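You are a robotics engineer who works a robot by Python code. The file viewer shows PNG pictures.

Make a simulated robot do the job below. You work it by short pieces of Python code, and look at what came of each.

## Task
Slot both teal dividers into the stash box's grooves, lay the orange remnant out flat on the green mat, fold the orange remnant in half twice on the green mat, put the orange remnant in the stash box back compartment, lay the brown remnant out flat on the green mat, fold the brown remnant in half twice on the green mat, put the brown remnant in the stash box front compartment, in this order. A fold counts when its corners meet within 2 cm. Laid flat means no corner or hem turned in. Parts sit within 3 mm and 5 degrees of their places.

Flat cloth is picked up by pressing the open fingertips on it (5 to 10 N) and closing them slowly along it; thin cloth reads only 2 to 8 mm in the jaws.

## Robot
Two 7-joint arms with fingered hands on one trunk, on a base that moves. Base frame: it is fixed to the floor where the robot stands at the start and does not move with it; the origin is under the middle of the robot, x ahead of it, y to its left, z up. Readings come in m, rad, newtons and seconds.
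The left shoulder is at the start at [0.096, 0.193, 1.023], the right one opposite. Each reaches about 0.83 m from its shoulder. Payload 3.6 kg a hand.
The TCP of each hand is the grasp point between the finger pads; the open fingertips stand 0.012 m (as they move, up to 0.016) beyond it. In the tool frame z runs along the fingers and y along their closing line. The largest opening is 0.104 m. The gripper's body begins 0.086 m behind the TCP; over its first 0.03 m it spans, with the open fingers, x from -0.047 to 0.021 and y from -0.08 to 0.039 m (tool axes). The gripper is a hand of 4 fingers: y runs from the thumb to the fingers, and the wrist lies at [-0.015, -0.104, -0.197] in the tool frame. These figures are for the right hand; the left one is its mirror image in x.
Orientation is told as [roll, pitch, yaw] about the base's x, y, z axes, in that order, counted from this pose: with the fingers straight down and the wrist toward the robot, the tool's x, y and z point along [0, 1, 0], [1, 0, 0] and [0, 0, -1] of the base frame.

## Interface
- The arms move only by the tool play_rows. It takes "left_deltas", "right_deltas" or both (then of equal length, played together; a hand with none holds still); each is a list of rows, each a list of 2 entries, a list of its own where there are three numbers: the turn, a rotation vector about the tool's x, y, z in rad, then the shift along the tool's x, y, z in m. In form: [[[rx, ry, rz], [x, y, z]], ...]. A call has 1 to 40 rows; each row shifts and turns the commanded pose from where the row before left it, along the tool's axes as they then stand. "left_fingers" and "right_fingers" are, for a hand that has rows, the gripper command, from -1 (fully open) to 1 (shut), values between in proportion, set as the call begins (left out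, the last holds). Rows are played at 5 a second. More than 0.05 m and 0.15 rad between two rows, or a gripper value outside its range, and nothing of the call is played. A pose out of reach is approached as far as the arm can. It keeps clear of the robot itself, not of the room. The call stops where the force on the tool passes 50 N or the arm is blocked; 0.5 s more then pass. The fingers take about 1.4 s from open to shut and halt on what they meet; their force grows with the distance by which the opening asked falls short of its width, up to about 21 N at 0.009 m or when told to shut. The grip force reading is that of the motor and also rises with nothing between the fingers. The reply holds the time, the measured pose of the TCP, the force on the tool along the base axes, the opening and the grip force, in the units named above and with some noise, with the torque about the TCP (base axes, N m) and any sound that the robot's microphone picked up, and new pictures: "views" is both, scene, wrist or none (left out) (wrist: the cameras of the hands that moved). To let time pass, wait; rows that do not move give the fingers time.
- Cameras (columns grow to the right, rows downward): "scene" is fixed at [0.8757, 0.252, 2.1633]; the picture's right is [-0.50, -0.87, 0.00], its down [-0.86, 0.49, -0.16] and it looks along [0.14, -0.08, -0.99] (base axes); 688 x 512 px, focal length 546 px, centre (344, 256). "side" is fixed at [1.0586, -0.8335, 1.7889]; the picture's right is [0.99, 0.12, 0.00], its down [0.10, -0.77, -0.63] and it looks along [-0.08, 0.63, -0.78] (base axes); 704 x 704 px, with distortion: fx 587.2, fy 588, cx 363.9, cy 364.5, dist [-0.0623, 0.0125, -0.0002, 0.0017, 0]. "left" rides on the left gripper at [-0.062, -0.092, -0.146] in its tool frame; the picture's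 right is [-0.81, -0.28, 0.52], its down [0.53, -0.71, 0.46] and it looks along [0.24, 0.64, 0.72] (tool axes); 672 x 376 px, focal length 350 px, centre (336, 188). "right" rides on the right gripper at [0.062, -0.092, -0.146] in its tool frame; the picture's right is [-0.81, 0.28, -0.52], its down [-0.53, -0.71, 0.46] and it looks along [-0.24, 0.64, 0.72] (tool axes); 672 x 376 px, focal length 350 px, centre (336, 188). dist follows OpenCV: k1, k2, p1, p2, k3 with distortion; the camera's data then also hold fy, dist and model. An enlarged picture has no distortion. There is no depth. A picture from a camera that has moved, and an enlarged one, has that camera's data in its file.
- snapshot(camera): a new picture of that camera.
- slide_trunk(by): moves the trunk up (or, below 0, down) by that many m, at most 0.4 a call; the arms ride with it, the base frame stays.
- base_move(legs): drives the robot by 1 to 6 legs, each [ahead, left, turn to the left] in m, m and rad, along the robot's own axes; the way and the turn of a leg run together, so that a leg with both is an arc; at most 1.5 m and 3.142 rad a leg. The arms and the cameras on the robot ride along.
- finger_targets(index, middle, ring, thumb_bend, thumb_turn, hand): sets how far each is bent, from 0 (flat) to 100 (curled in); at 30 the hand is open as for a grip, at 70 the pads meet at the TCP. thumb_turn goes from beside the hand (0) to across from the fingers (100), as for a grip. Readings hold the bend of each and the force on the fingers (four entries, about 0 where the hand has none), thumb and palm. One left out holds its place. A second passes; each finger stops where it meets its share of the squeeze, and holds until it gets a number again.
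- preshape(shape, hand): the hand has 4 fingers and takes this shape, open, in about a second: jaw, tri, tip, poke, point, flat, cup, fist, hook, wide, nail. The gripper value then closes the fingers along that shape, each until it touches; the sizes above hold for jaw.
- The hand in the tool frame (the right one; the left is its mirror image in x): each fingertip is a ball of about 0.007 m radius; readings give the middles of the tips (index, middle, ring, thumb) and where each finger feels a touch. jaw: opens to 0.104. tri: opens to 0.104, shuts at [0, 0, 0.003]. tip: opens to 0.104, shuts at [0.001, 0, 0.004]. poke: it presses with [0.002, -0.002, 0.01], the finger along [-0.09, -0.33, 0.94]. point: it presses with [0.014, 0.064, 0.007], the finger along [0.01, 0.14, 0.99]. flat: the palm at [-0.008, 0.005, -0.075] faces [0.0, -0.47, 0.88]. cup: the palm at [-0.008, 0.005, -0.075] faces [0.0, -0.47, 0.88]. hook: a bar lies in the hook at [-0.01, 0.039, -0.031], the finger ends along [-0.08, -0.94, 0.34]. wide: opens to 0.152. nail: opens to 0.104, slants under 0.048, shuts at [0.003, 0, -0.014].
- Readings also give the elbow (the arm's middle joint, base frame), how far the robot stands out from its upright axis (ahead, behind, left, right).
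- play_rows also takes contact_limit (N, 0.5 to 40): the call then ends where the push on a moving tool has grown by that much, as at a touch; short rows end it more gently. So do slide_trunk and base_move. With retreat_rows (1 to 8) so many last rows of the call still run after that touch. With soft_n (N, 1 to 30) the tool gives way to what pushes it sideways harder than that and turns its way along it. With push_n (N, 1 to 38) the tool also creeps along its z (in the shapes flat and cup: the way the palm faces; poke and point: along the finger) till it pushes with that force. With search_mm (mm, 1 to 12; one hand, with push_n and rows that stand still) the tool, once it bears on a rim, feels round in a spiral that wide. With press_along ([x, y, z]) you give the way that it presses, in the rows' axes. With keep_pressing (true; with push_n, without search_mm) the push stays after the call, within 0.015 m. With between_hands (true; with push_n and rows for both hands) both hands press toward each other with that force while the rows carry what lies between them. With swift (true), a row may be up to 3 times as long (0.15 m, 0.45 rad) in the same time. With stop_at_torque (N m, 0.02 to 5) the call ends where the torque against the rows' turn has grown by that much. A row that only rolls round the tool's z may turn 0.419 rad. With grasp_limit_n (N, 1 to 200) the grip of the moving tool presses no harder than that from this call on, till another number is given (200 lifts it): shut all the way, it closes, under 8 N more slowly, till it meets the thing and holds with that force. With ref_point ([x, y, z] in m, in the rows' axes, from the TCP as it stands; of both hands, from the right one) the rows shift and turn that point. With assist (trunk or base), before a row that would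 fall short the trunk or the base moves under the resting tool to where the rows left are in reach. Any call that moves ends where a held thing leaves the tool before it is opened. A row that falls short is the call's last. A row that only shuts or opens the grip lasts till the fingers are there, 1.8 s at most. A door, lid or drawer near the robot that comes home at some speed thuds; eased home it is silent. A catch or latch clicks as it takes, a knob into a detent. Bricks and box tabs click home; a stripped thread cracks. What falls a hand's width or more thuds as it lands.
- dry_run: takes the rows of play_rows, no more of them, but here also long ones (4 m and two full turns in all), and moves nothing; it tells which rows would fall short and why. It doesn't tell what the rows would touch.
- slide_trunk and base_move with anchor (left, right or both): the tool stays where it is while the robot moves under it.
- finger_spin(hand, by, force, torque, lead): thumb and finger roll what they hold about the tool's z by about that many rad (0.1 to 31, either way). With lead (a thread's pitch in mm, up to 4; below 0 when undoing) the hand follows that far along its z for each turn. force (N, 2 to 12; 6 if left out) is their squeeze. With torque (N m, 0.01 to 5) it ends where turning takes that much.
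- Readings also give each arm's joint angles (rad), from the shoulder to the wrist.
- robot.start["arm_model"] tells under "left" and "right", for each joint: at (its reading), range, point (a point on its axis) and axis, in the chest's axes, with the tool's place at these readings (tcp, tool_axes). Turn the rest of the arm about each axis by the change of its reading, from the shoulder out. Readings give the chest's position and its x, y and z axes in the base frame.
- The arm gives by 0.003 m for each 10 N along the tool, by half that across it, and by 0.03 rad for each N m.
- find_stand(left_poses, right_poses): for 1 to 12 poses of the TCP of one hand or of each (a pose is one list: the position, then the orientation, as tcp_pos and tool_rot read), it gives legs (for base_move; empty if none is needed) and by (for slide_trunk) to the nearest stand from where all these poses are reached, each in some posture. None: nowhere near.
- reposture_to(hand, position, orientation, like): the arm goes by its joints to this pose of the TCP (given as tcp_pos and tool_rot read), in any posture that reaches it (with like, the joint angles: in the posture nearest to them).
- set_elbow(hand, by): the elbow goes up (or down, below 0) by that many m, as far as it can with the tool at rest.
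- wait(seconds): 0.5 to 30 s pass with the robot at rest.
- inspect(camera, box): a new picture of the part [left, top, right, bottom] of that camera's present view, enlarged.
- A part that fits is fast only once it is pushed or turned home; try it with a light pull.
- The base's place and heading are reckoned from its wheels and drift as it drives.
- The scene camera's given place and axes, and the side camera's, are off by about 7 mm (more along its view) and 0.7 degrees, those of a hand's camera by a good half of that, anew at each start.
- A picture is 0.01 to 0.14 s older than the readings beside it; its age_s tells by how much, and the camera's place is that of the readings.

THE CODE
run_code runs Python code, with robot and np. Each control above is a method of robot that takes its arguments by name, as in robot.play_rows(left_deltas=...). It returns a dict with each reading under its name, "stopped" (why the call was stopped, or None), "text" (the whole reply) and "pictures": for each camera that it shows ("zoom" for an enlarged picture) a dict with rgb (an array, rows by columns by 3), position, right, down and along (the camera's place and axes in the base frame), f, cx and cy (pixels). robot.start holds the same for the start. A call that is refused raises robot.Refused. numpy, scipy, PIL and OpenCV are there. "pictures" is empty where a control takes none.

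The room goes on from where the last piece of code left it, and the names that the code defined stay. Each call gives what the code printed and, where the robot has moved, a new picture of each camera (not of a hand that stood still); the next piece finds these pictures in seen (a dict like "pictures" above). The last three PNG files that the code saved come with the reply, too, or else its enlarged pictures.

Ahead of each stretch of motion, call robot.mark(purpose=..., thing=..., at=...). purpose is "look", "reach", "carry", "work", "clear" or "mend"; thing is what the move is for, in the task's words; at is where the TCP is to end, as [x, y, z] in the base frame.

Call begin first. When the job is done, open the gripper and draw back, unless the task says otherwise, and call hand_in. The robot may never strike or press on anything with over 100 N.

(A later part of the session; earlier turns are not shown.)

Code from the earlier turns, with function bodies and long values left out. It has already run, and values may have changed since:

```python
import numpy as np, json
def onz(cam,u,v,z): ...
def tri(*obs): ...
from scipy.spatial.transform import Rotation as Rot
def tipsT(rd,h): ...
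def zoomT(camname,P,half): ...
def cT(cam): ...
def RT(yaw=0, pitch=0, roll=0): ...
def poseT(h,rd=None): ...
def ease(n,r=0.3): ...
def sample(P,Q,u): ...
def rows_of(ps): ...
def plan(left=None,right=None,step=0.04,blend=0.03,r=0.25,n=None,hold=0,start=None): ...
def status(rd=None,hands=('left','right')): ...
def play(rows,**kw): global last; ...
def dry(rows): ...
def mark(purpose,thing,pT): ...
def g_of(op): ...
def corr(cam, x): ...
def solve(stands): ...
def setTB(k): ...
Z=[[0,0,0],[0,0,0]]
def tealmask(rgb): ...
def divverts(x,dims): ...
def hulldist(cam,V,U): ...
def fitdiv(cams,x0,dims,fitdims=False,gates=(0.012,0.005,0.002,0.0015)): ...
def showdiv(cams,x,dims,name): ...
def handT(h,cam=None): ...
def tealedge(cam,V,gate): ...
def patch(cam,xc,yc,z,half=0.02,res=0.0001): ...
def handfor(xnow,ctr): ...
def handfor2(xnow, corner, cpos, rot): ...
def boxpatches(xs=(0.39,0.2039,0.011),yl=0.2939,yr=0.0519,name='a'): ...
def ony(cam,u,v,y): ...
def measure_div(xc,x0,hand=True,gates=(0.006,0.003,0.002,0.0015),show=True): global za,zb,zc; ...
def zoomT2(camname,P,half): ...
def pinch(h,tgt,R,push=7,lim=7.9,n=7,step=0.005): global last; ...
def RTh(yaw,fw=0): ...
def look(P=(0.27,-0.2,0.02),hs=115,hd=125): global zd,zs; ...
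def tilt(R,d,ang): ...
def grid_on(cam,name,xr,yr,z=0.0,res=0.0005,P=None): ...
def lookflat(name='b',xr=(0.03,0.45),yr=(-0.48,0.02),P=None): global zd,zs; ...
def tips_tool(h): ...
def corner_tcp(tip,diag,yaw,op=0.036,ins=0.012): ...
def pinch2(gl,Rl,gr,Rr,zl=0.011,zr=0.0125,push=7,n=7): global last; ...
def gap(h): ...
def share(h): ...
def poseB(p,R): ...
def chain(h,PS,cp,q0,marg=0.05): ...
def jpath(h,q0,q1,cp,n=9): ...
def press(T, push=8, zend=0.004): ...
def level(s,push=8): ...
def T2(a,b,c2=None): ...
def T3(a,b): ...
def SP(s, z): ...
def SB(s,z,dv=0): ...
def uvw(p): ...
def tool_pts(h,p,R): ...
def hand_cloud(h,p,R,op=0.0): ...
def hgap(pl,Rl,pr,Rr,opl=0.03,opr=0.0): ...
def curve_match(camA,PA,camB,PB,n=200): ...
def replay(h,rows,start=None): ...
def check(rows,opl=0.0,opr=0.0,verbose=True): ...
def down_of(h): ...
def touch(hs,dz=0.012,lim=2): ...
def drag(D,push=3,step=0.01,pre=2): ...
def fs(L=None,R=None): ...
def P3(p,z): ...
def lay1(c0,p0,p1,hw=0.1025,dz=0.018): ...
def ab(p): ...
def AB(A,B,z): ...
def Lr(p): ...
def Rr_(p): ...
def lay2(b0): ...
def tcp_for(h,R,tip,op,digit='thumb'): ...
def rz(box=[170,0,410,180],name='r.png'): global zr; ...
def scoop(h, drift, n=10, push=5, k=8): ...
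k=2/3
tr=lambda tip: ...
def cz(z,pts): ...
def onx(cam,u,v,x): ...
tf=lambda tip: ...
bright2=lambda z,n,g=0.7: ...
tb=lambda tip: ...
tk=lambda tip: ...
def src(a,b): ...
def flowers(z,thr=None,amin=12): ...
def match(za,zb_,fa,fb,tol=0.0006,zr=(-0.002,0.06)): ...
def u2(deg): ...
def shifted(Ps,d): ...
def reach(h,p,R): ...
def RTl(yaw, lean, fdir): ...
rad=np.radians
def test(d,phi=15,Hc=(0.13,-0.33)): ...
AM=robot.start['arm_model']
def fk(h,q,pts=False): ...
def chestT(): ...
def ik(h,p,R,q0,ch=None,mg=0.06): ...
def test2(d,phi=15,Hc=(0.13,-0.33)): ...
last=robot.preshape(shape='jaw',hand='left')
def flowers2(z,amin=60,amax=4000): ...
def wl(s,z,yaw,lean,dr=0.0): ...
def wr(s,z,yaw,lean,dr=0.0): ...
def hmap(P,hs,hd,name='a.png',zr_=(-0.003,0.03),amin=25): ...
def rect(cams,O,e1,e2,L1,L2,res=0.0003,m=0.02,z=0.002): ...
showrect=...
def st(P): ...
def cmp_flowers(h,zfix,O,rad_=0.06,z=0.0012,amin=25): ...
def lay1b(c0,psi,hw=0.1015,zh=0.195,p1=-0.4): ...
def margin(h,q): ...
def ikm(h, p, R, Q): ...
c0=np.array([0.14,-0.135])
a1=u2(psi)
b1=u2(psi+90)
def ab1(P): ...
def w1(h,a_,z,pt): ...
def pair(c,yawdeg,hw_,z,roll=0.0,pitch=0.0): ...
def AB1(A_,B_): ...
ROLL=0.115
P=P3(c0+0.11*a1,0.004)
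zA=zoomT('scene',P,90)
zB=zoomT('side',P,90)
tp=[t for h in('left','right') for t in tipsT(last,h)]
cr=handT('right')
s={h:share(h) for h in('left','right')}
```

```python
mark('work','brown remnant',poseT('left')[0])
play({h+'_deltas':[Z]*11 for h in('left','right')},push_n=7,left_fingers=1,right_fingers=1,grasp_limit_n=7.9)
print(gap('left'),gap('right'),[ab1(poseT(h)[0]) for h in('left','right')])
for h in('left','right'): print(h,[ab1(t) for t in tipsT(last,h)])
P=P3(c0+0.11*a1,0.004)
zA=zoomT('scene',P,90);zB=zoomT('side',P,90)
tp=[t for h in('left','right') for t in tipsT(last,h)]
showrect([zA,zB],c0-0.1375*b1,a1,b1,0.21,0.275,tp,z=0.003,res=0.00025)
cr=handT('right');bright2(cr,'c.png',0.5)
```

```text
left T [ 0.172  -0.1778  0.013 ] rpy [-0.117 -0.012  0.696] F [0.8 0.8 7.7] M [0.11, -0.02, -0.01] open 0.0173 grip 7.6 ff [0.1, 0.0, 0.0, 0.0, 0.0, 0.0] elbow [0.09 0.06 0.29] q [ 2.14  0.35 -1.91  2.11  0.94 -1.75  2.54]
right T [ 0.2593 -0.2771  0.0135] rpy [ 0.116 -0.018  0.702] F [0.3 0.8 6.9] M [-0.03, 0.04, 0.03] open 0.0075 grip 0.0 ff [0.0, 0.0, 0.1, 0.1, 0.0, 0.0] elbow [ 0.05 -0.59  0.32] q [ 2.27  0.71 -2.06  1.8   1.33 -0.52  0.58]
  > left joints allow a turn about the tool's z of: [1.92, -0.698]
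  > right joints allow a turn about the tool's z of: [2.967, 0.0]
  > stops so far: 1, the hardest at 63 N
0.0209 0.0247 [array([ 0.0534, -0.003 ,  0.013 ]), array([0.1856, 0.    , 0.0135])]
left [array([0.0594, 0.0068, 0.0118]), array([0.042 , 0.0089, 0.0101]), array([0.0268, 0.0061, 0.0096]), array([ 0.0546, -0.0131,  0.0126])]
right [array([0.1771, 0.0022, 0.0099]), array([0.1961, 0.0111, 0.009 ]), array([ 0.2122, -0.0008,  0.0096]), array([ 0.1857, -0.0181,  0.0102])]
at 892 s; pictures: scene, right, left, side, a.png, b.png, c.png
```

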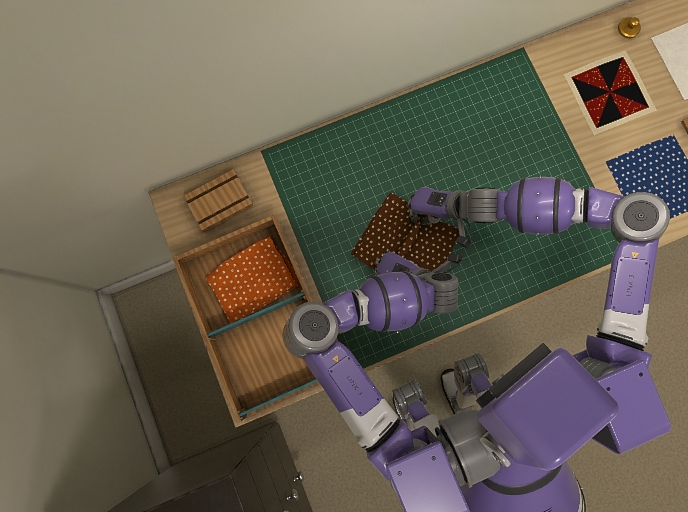

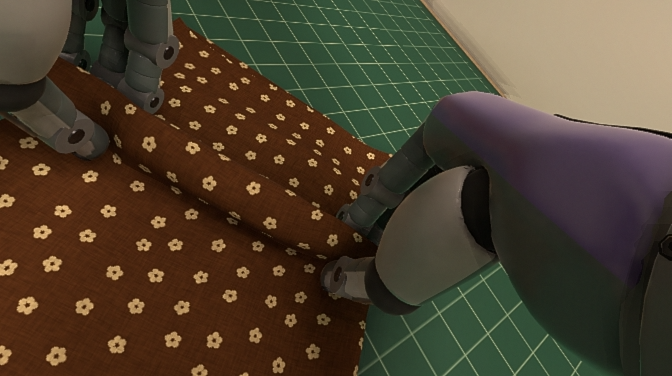

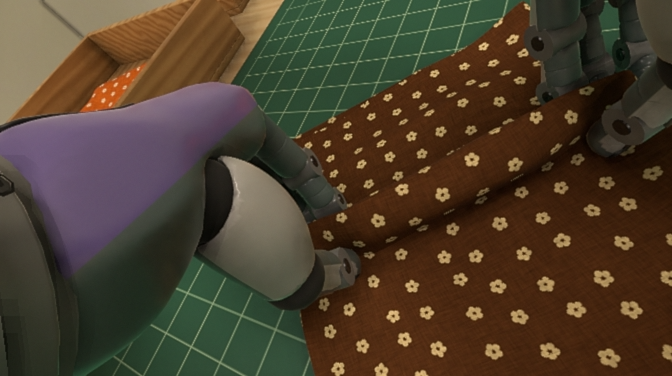

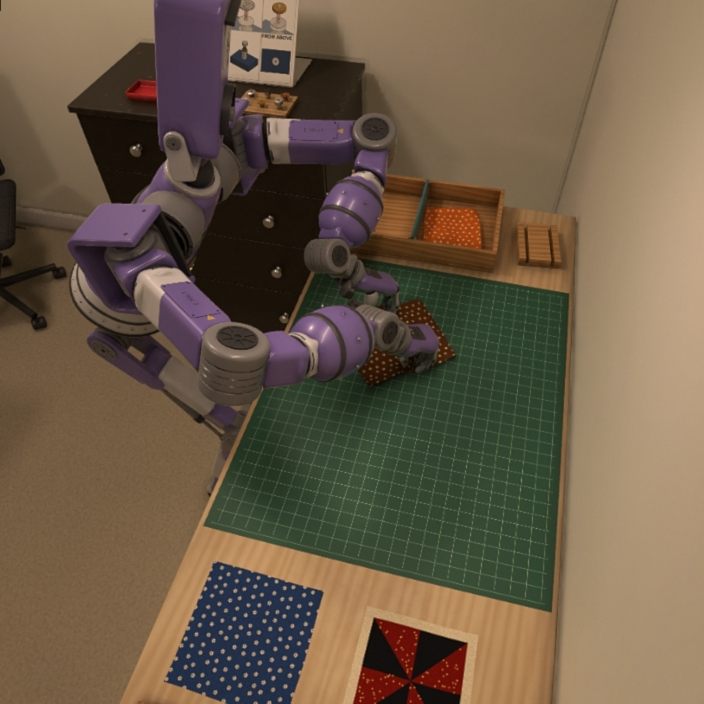

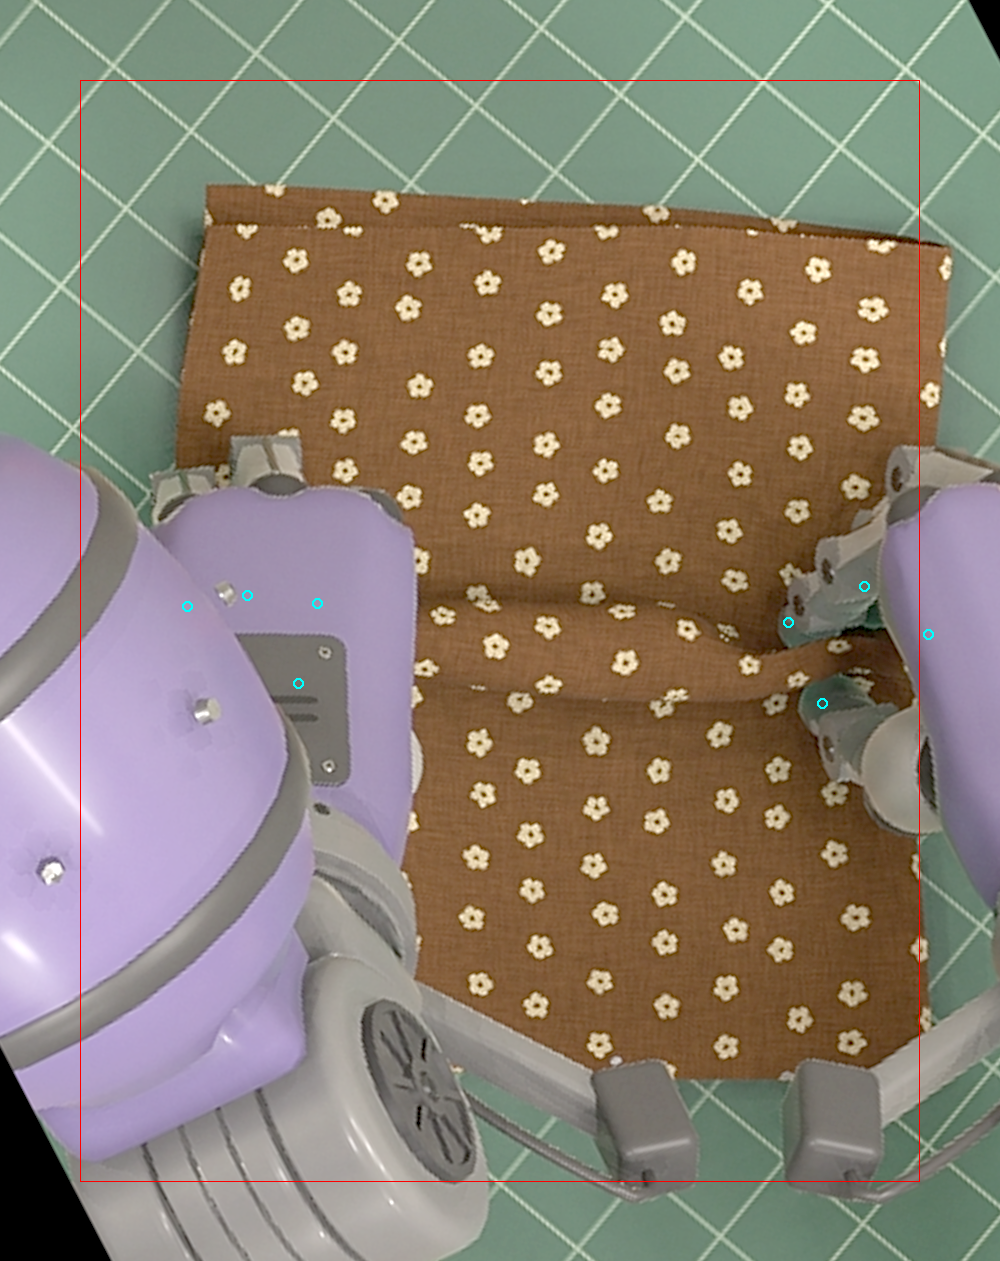

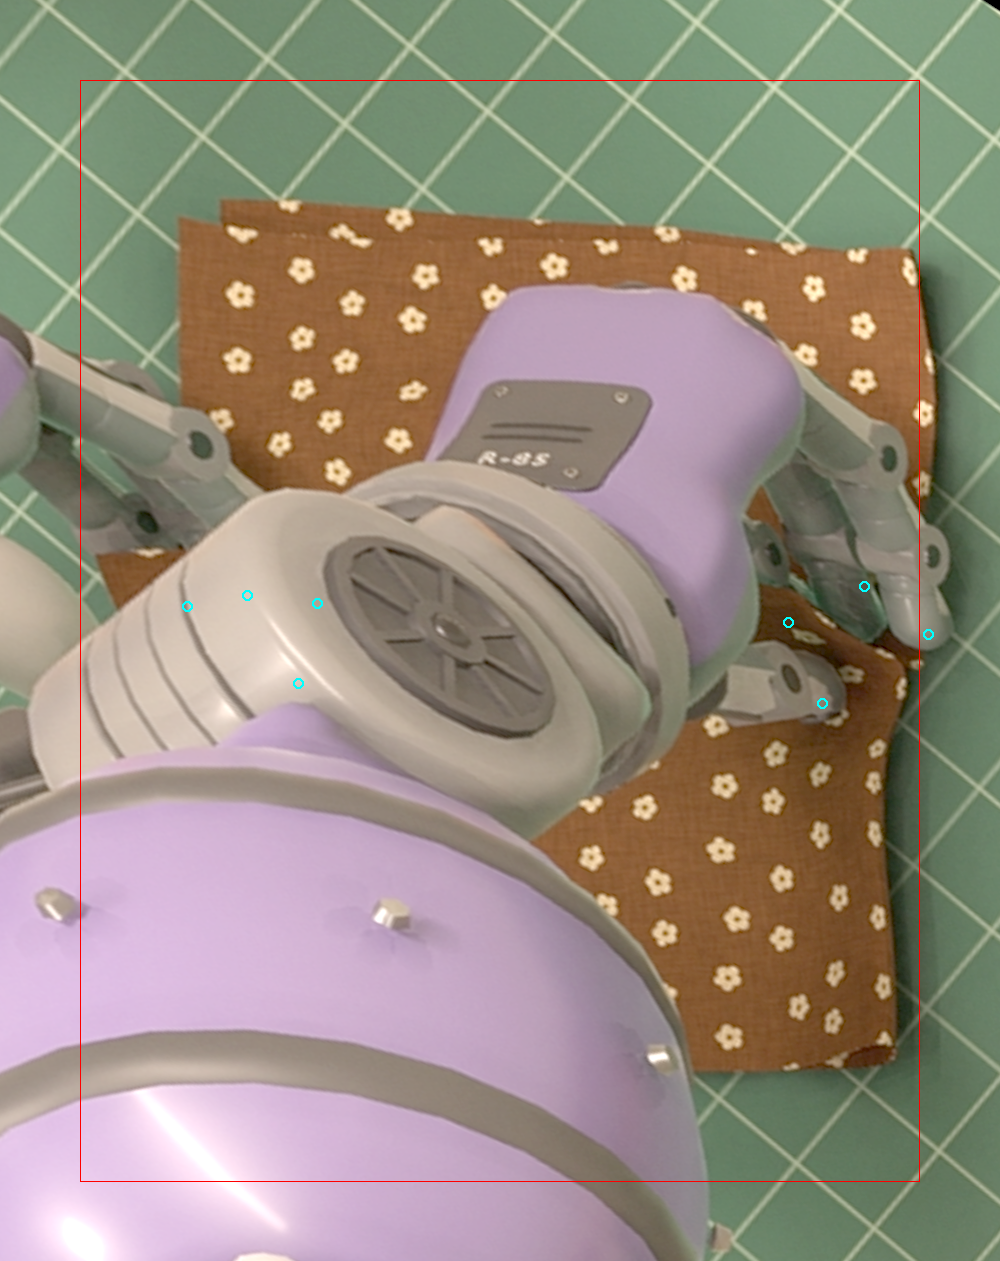

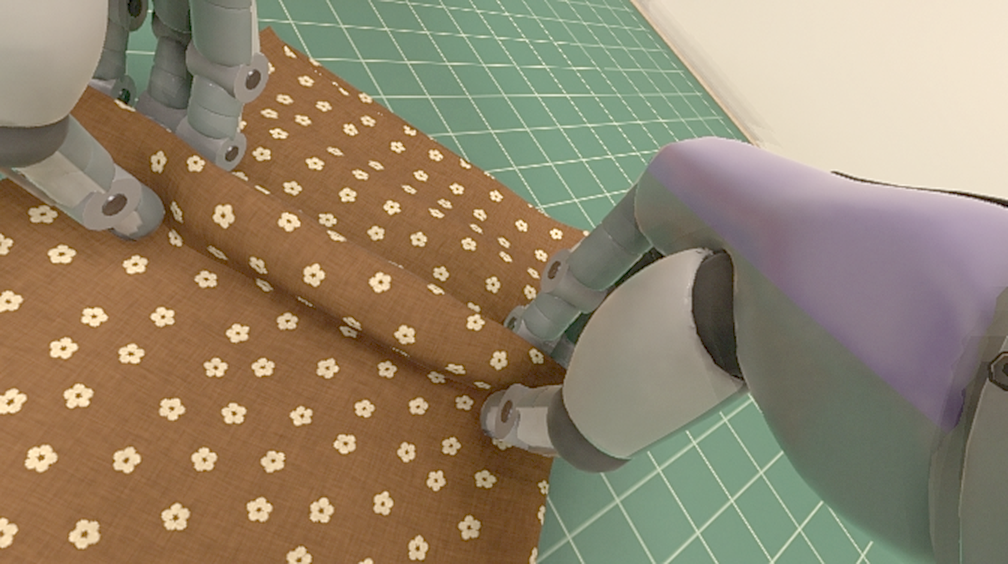

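```python
play({h+'_deltas':[Z]*4 for h in('left','right')},push_n=5,left_fingers=1,right_fingers=1,grasp_limit_n=14)
print(gap('left'),gap('right'),[ab1(poseT(h)[0]) for h in('left','right')])
for h in('left','right'): print(h,[ab1(t) for t in tipsT(last,h)],last[h+'_bend'])
cr=handT('right');bright2(cr,'a.png',0.5);cl=handT('left');bright2(cl,'b.png',0.5)
```

```text
left T [ 0.1716 -0.178   0.0119] rpy [-0.117 -0.009  0.694] F [-0.4 -0.5  3.8] M [-0.02, -0.01, 0.01] open 0.0089 grip 13.8 ff [0.0, 0.0, 0.1, 0.0, 0.1, 0.0] elbow [0.09 0.06 0.29] q [ 2.14  0.35 -1.9   2.11  0.94 -1.75  2.54]
right T [ 0.2588 -0.2766  0.0126] rpy [ 0.116 -0.018  0.702] F [-1.   0.3  4.9] M [-0.06, 0.01, 0.03] open 0.0 grip 14.2 ff [0.1, 0.0, 0.0, 0.0, 0.0, 0.1] elbow [ 0.05 -0.59  0.32] q [ 2.27  0.72 -2.06  1.8   1.33 -0.52  0.58]
  > left joints allow a turn about the tool's z of: [1.92, -0.698]
  > right joints allow a turn about the tool's z of: [2.967, 0.0]
  > stops so far: 1, the hardest at 63 N
0.0171 0.0151 [array([ 0.0533, -0.0035,  0.0119]), array([ 0.1848, -0.    ,  0.0126])]
left [array([0.0603, 0.0059, 0.01  ]), array([0.0422, 0.0049, 0.0087]), array([0.0265, 0.0002, 0.0089]), array([ 0.055 , -0.0117,  0.0112])] [70.0, 70.0, 71.0, 67.0, 100.0]
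right [array([0.1733, 0.0013, 0.01  ]), array([0.1965, 0.0027, 0.0084]), array([ 0.2115, -0.0008,  0.0087]), array([ 0.1826, -0.0131,  0.0102])] [70.0, 71.0, 72.0, 66.0, 100.0]
at 894 s; pictures: scene, side, a.png, b.png
```

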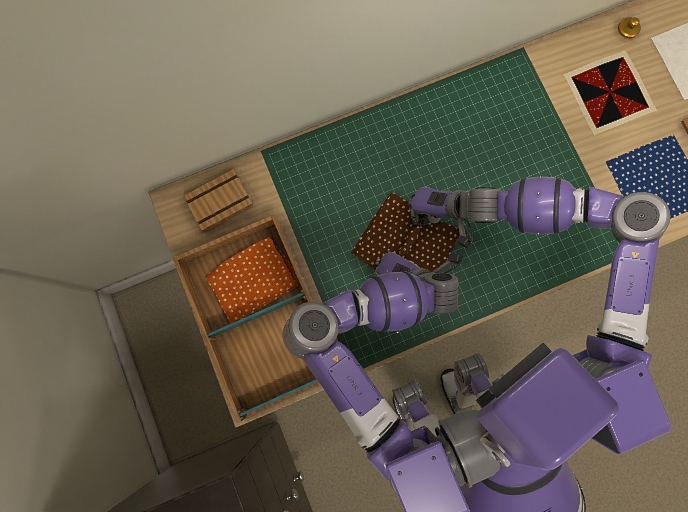

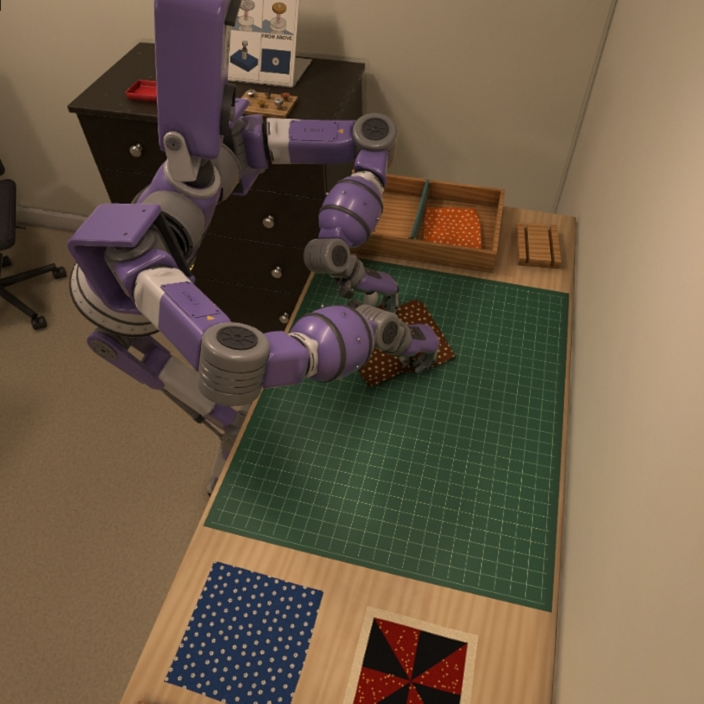

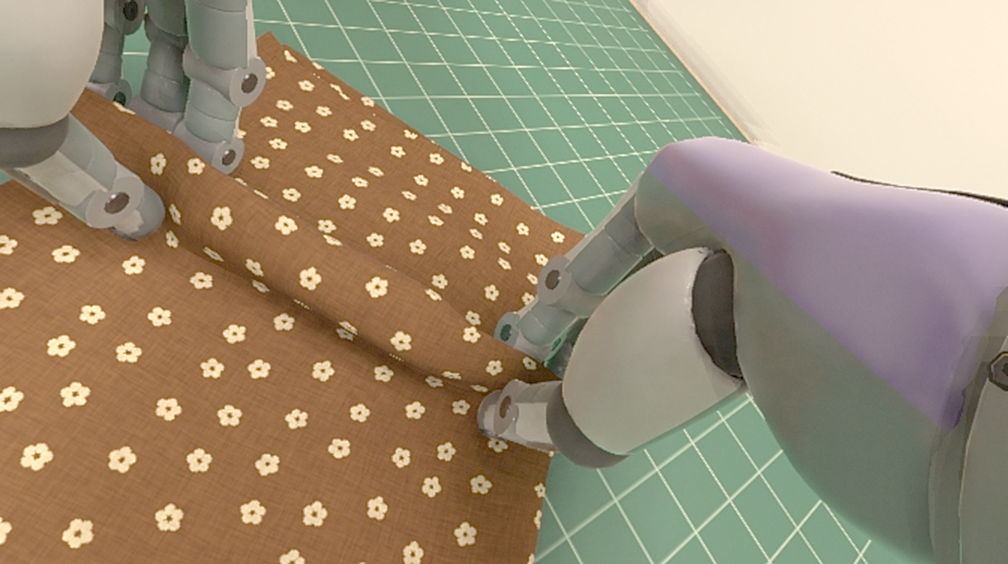

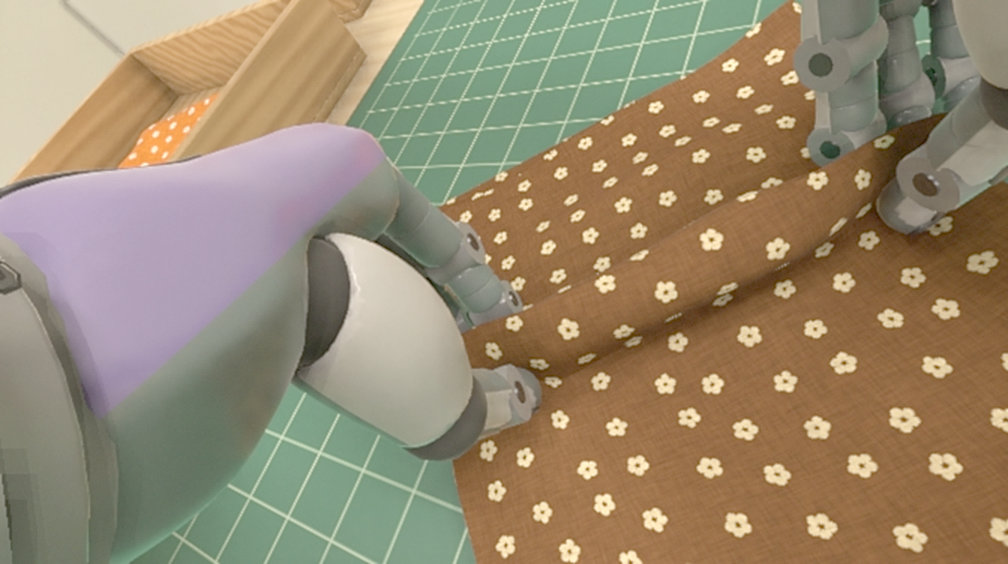

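```python
cC,cA=chestT()
def chain(h,seq,Q=None,sub=4):
    Q=np.array(last[h+'_joint angles']) if Q is None else Q
    out=[];prev=poseT(h)
    for p,R in seq:
        rv=Rot.from_matrix(R@prev[1].T).as_rotvec();mm=9;ee=0
        for i in range(1,sub+1):
            pp=prev[0]+(np.array(p)-prev[0])*i/sub;RR=Rot.from_rotvec(rv*i/sub).as_matrix()@prev[1]
            Q,e=ikm(h,pp,RR,Q);m=margin(h,Q);ee=max(ee,e)
            if m[0]<mm: mm,jj=m
        out.append((Q.round(2),round(ee,4),round(mm,2),jj));prev=(np.array(p),R)
    return out
sc=AB1(0.19,-0.02)
pre=[(P3(AB1(0.1,0),0.1),RT(rad(0))),(P3(sc,0.05),RT(rad(-50))),(P3(sc,0.012),RT(rad(-50),-0.04)),(P3(sc,0.2),RT(rad(-50)))]
A_=pre+[((0.15,-0.1,0.24),RT(rad(20))),((0.092,0.1,0.24),RT(rad(90))),((0.092,0.084,0.165),RT(rad(90),-0.1)),((0.092,0.172,0.122),RT(rad(90),-0.15)),((0.092,0.234,0.032),RT(rad(90),-0.1))]
B_=pre+[((0.15,-0.05,0.24),RT(rad(-70))),((0.092,0.235,0.24),RT(rad(-90))),((0.092,0.25,0.165),RT(rad(-90),-0.1)),((0.092,0.162,0.122),RT(rad(-90),-0.15)),((0.092,0.10,0.032),RT(rad(-90),-0.1))]
for nm,s_ in(('A',A_),('B',B_)):
    print(nm)
    for o_ in chain('left',s_): print('  ',o_)
print(AM['left']['range'])
```

```text
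A
   (array([ 2.39,  0.43, -1.84,  2.08,  1.05, -1.38,  1.74]), np.float64(0.0), np.float64(0.35), 6)
   (array([ 2.25,  0.34, -1.88,  1.69,  1.26, -0.74,  0.66]), np.float64(0.0), np.float64(0.49), 4)
   (array([ 2.19,  0.31, -1.91,  1.63,  1.24, -0.72,  0.65]), np.float64(0.0), np.float64(0.65), 3)
   (array([ 2.47,  0.36, -1.69,  1.65,  1.61, -0.96,  0.48]), np.float64(0.0), np.float64(0.5), 1)
   (array([ 2.68,  0.73, -1.62,  2.26,  1.47, -1.73,  1.82]), np.float64(0.0), np.float64(0.25), 4)
   (array([ 2.97,  1.03, -2.1 ,  2.21,  1.69, -2.01,  2.53]), np.float64(0.0343), np.float64(0.0), 1)
   (array([ 2.79,  1.11, -2.03,  2.31,  1.62, -1.98,  2.64]), np.float64(0.0183), np.float64(0.0), 1)
   (array([ 2.66,  1.44, -2.01,  2.25,  1.32, -1.95,  2.29]), np.float64(0.0), np.float64(0.02), 6)
   (array([ 2.56,  1.53, -2.22,  2.14,  1.03, -1.71,  2.19]), np.float64(0.0), np.float64(0.11), 6)
B
   (array([ 2.39,  0.43, -1.84,  2.08,  1.05, -1.38,  1.74]), np.float64(0.0), np.float64(0.35), 6)
   (array([ 2.25,  0.34, -1.88,  1.69,  1.26, -0.74,  0.66]), np.float64(0.0), np.float64(0.49), 4)
   (array([ 2.19,  0.31, -1.91,  1.63,  1.24, -0.72,  0.65]), np.float64(0.0), np.float64(0.65), 3)
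   (array([ 2.47,  0.36, -1.69,  1.65,  1.61, -0.96,  0.48]), np.float64(0.0), np.float64(0.5), 1)
   (array([ 2.47,  1.15, -1.51,  2.  ,  2.07, -1.24, -0.33]), np.float64(0.0), np.float64(0.49), 1)
   (array([ 2.64,  1.46, -1.68,  1.37,  2.25, -1.95, -1.39]), np.float64(0.0), np.float64(0.06), 6)
   (array([ 2.62,  1.53, -1.84,  1.48,  2.13, -1.8 , -1.5 ]), np.float64(0.0), np.float64(0.09), 6)
   (array([ 2.55,  1.55, -1.88,  1.84,  2.08, -1.53, -1.27]), np.float64(0.0), np.float64(0.28), 6)
   (array([ 2.29,  1.5 , -1.93,  1.97,  2.03, -1.17, -1.26]), np.float64(0.0), np.float64(0.48), 1)
[[-1.15192, 2.96706], [-0.40143, 2.56563], [-2.56563, 2.56563], [0.03491, 2.51327], [-2.86234, 2.86234], [-2.00713, 2.00713], [-3.00197, 3.00197]]
at 894 s; pictures: none, as the robot has not moved
```

```python
A0={'left':0.054,'right':0.1843};B0={'left':-0.002,'right':0.001}
def w2(h,b_,z,pt): return (P3(AB1(A0[h],b_+B0[h]),z),RT(rad(40),pt,-ROLL if h=='left' else ROLL))
up=[(0.0,0.06,0.0),(-0.05,0.135,-0.04),(-0.075,0.148,-0.08)]
lay=[(-0.075,0.119,-0.1),(-0.035,0.099,-0.15),(-0.005,0.078,-0.24),(0.025,0.052,-0.33),(0.053,0.03,-0.38),(0.073,0.022,-0.4)]
ok2=check(plan(**{h:[w2(h,*x) for x in up+lay] for h in('left','right')},step=0.025,blend=0.01))
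rows=plan(**{h:[w2(h,*x) for x in up] for h in('left','right')},step=0.02,blend=0.03)
ok=check(rows)
for h in('left','right'):
    print(h,[(o_[1],o_[2],o_[3]) for o_ in chain(h,[w2(h,*x) for x in up+lay],sub=1)])
```

```text
rows 19 min gap 0.003 at 2 dist [0.13  0.131] | every row is in reach
rows 11 min gap 0.003 at 2 dist [0.13  0.131] | every row is in reach
left [(np.float64(0.0), np.float64(0.35), 6), (np.float64(0.0), np.float64(0.34), 4), (np.float64(0.0), np.float64(0.35), 4), (np.float64(0.0), np.float64(0.33), 4), (np.float64(0.0), np.float64(0.36), 4), (np.float64(0.0), np.float64(0.43), 4), (np.float64(0.0), np.float64(0.52), 4), (np.float64(0.0), np.float64(0.62), 4), (np.float64(0.0), np.float64(0.62), 3)]
right [(np.float64(0.0), np.float64(0.55), 3), (np.float64(0.0), np.float64(0.43), 1), (np.float64(0.0), np.float64(0.38), 1), (np.float64(0.0), np.float64(0.43), 1), (np.float64(0.0), np.float64(0.5), 1), (np.float64(0.0), np.float64(0.57), 1), (np.float64(0.0), np.float64(0.61), 3), (np.float64(0.0), np.float64(0.62), 3), (np.float64(0.0), np.float64(0.48), 4)]
at 894 s; pictures: scene, side
```

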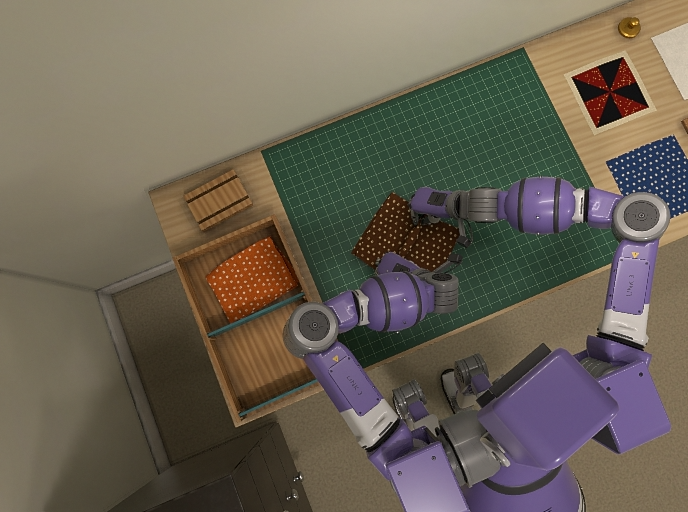

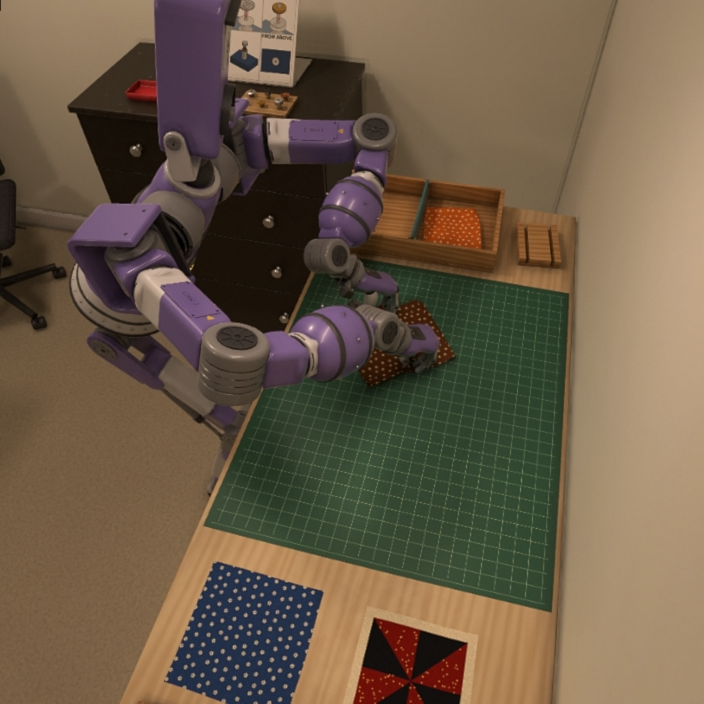

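```python
mark('work','brown remnant',w2('left',*up[-1])[0])
play(rows);print(gap('left'),gap('right'))
zd=zoomT('side',P3(AB1(0.12,-0.075),0.07),75);bright2(zd,'a.png',0.55)
cl=handT('left');cr=handT('right');bright2(cl,'b.png',0.5);bright2(cr,'c.png',0.5)
print([ab1(poseT(h)[0]) for h in('left','right')])
```

```text
left T [ 0.1157 -0.2249  0.146 ] rpy [-0.115  0.079  0.703] F [0.1 0.7 0.1] M [0.01, 0.02, 0.02] open 0.0039 grip 13.4 ff [0.1, 0.1, 0.1, 0.0, 0.0, 0.0] elbow [0.08 0.02 0.41] q [ 2.51  0.24 -1.71  2.17  1.48 -1.76  2.63]
right T [ 0.2005 -0.3255  0.1479] rpy [0.112 0.083 0.698] F [0.8 0.2 0. ] M [0.02, 0.01, -0.01] open 0.0 grip 14.2 ff [0.0, 0.1, 0.0, 0.1, 0.0, 0.0] elbow [-0.02 -0.64  0.38] q [ 2.6   0.92 -1.97  2.02  1.7  -0.88  0.42]
  > left joints allow a turn about the tool's z of: [5.236, -1.047]
  > right joints allow a turn about the tool's z of: [3.142, -2.967]
  > stops so far: 1, the hardest at 63 N
0.0148 0.015
[array([ 0.0532, -0.0764,  0.146 ]), array([ 0.1848, -0.0761,  0.1479])]
at 897 s; pictures: scene, right, left, side, a.png, b.png, c.png
```

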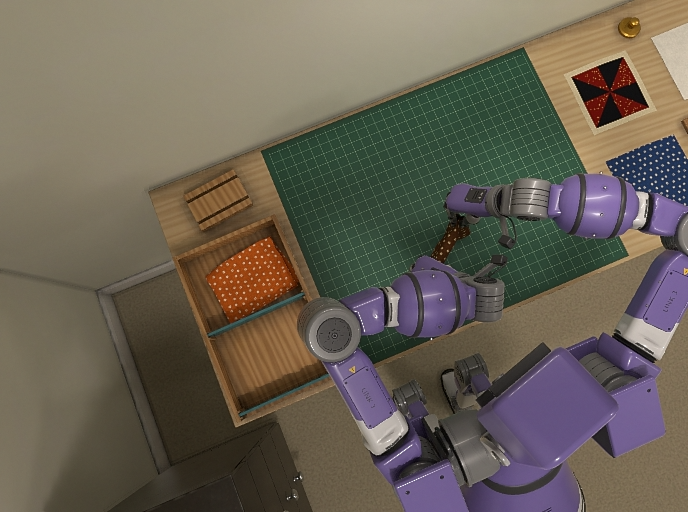

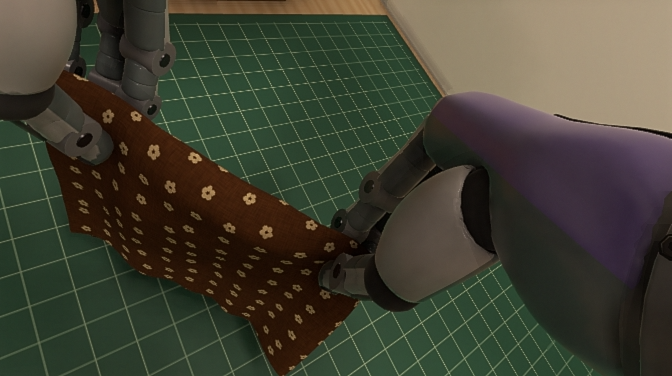

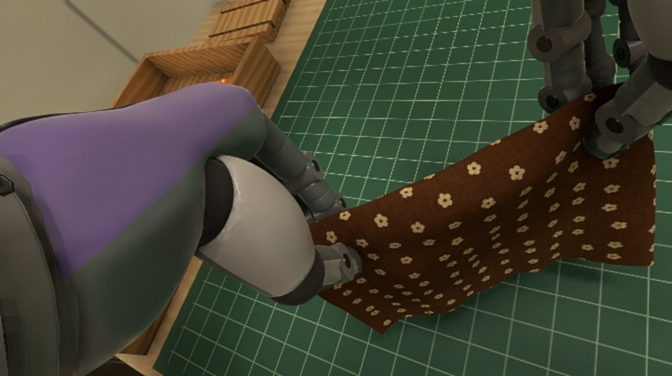

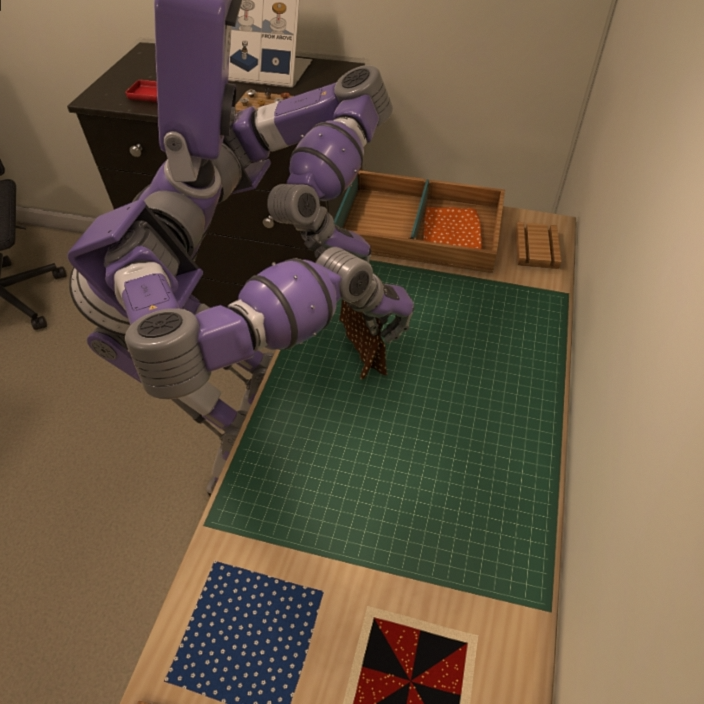

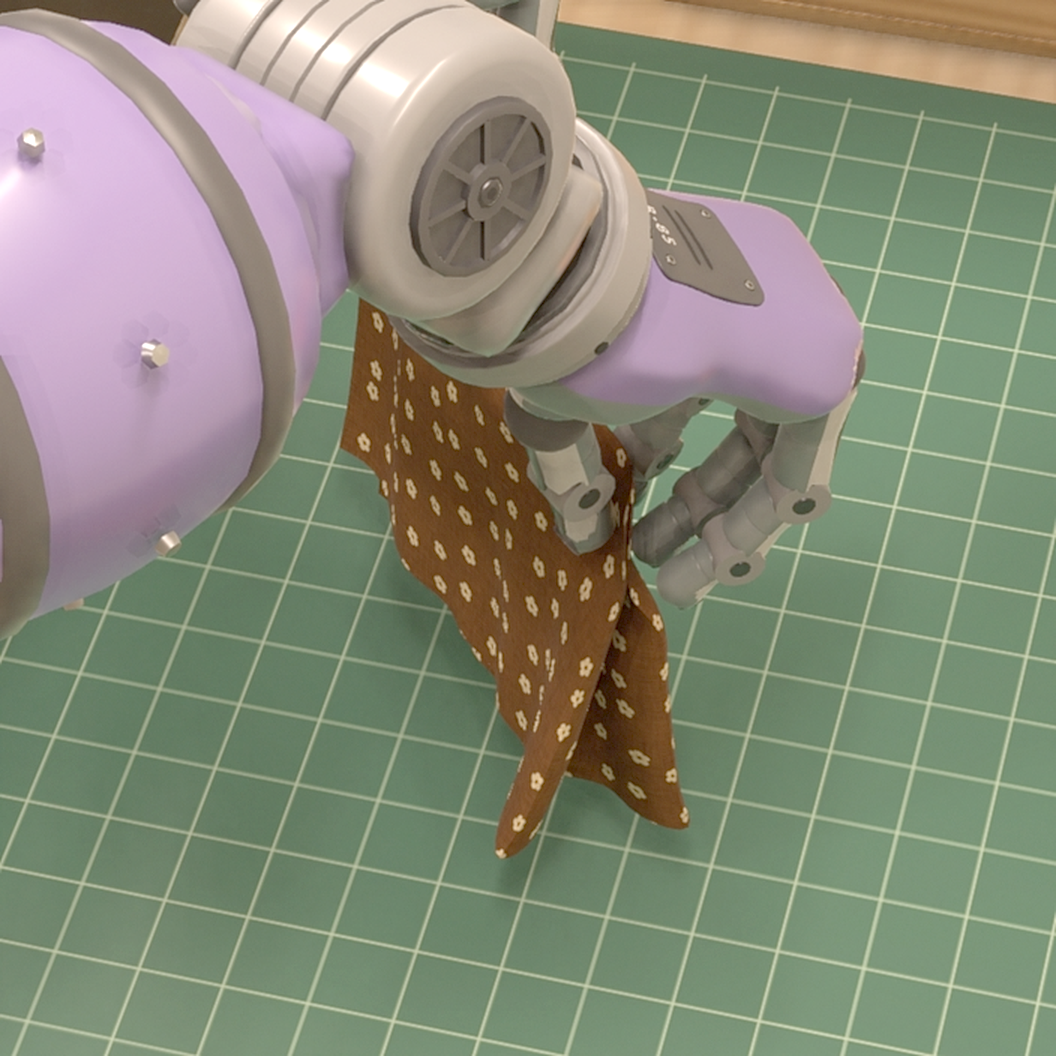

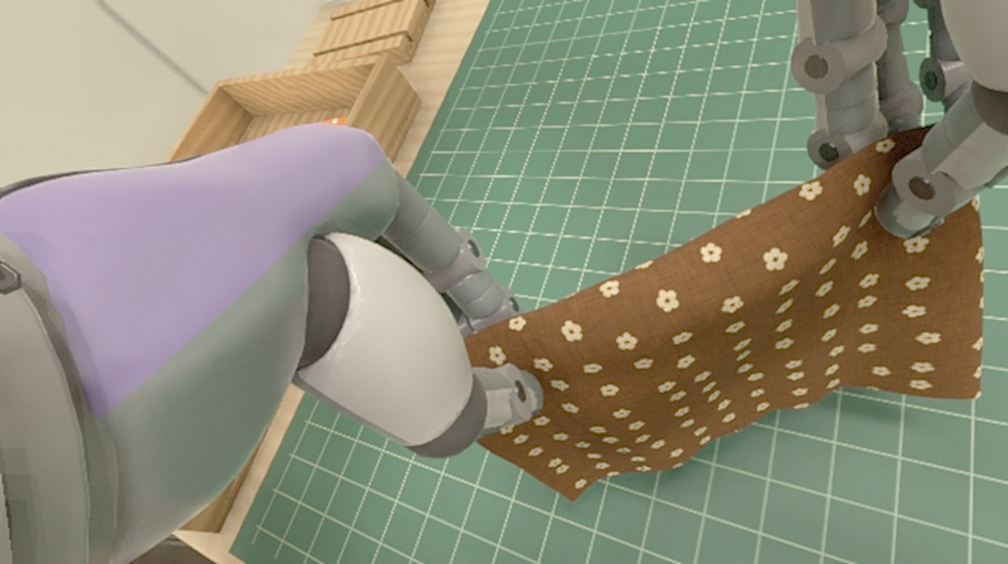

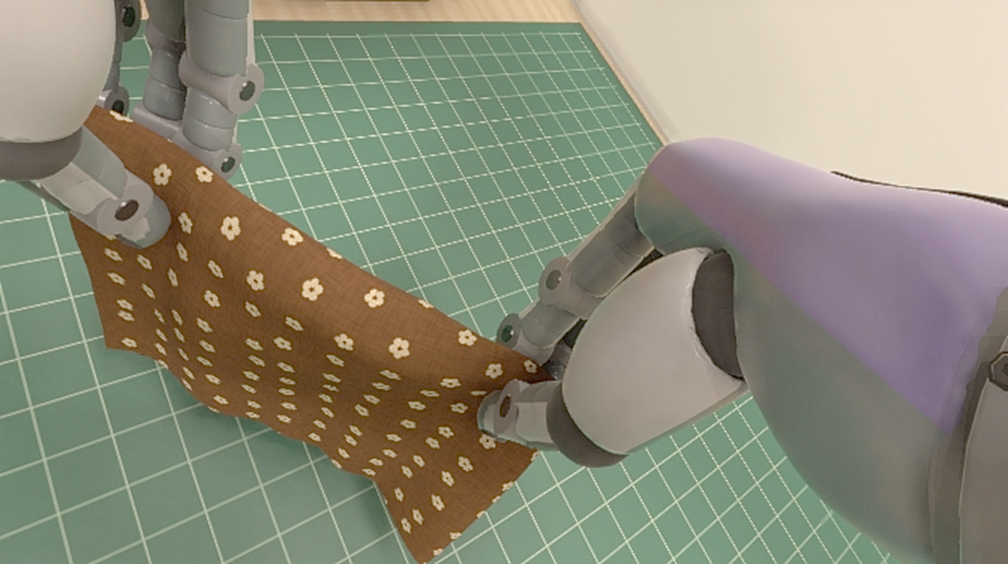

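```python
for nm,o_ in [('closed thumb',((cl,978*k,398*k),(cr,425*k,562*k),(zd,505/1.5,855/1.5))),('open thumb',((cl,575*k,501*k),(cr,107*k,347*k),(zd,342/1.5,447/1.5)))]:
    r_=tri(*o_);print(nm,ab1(r_[0]),r_[1])
for z in(0.02,0.025,0.03,0.035): print(z,ab1(onz(zd,687/1.5,827/1.5,z)))
zb=zoomT('scene',P3(AB1(0.12,-0.075),0.07),50);bright2(zb,'b.png',0.55)
```

```text
closed thumb [ 0.2041 -0.1247  0.0409] [0.0017, 0.0005, 0.0012]
open thumb [ 0.034  -0.0974  0.0329] [0.0006, 0.0008, 0.0003]
0.02 [ 0.2038 -0.0649  0.02  ]
0.025 [ 0.2072 -0.0667  0.025 ]
0.03 [ 0.2105 -0.0686  0.03  ]
0.035 [ 0.2139 -0.0705  0.035 ]
at 897 s; pictures: b.png
```

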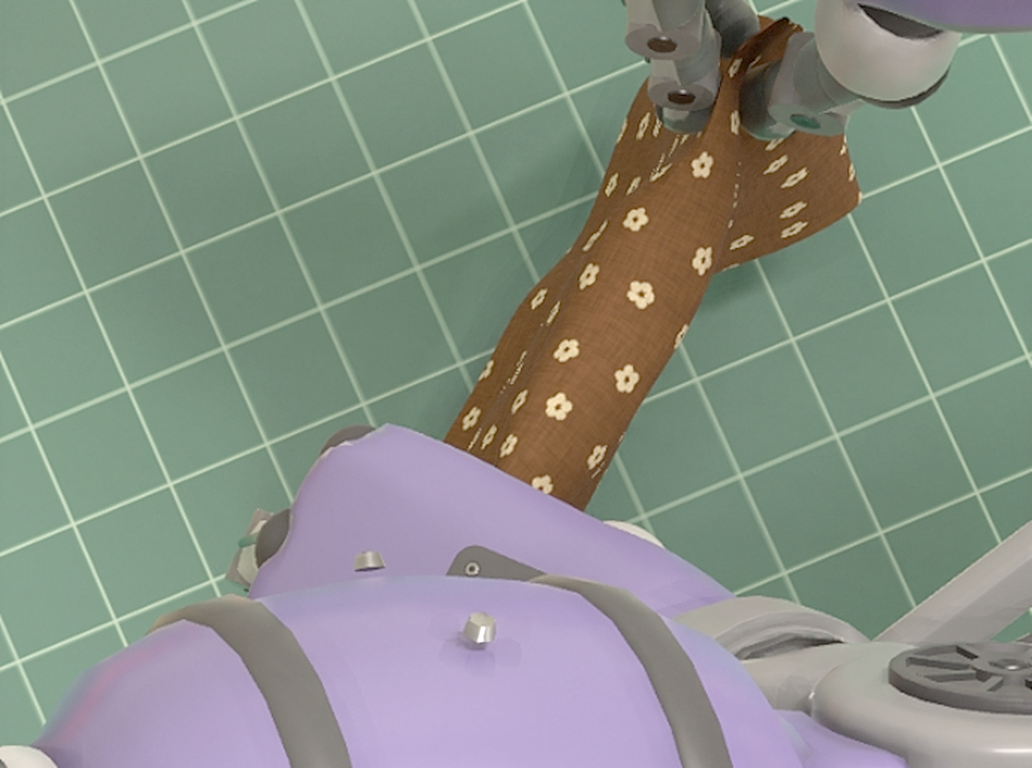

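```python
lay1=[(-0.075,0.125,-0.15),(-0.033,0.105,-0.2),(-0.003,0.084,-0.27)]
lay2=[(0.027,0.056,-0.34),(0.055,0.031,-0.38),(0.075,0.022,-0.4)]
rows=plan(**{h:[w2(h,*x) for x in lay1] for h in('left','right')},step=0.015,blend=0.01)
if check(rows):
    mark('work','brown remnant',w2('left',*lay2[-1])[0])
    play(rows);print(gap('left'),gap('right'))
    zd=zoomT('side',P3(AB1(0.13,-0.05),0.03),70);bright2(zd,'a.png',0.55)
    cl=handT('left');cr=handT('right');bright2(cl,'b.png',0.5);bright2(cr,'c.png',0.5)
```

```text
rows 9 min gap 0.003 at 0 dist [0.13  0.131] | every row is in reach
left T [ 0.1715 -0.1801  0.0833] rpy [-0.116  0.265  0.698] F [0.1 0.4 1.4] M [0.0, -0.05, 0.02] open 0.0035 grip 13.4 ff [0.0, 0.0, 0.1, 0.1, 0.1, 0.0] elbow [0.08 0.1  0.36] q [ 2.36  0.49 -1.81  2.08  1.34 -1.54  2.34]
right T [ 0.2574 -0.2772  0.0833] rpy [0.113 0.266 0.699] F [-0.4 -0.8  0.1] M [0.04, 0.04, 0.02] open 0.0 grip 13.9 ff [0.1, 0.1, 0.1, 0.1, 0.0, 0.0] elbow [ 0.06 -0.56  0.36] q [ 2.41  0.57 -1.98  1.62  1.79 -0.92  0.34]
  > left joints allow a turn about the tool's z of: [1.571, -1.745]
  > right joints allow a turn about the tool's z of: [1.222, -1.571]
  > stops so far: 1, the hardest at 63 N
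0.0152 0.0149
at 900 s; pictures: scene, right, left, side, a.png, b.png, c.png
```

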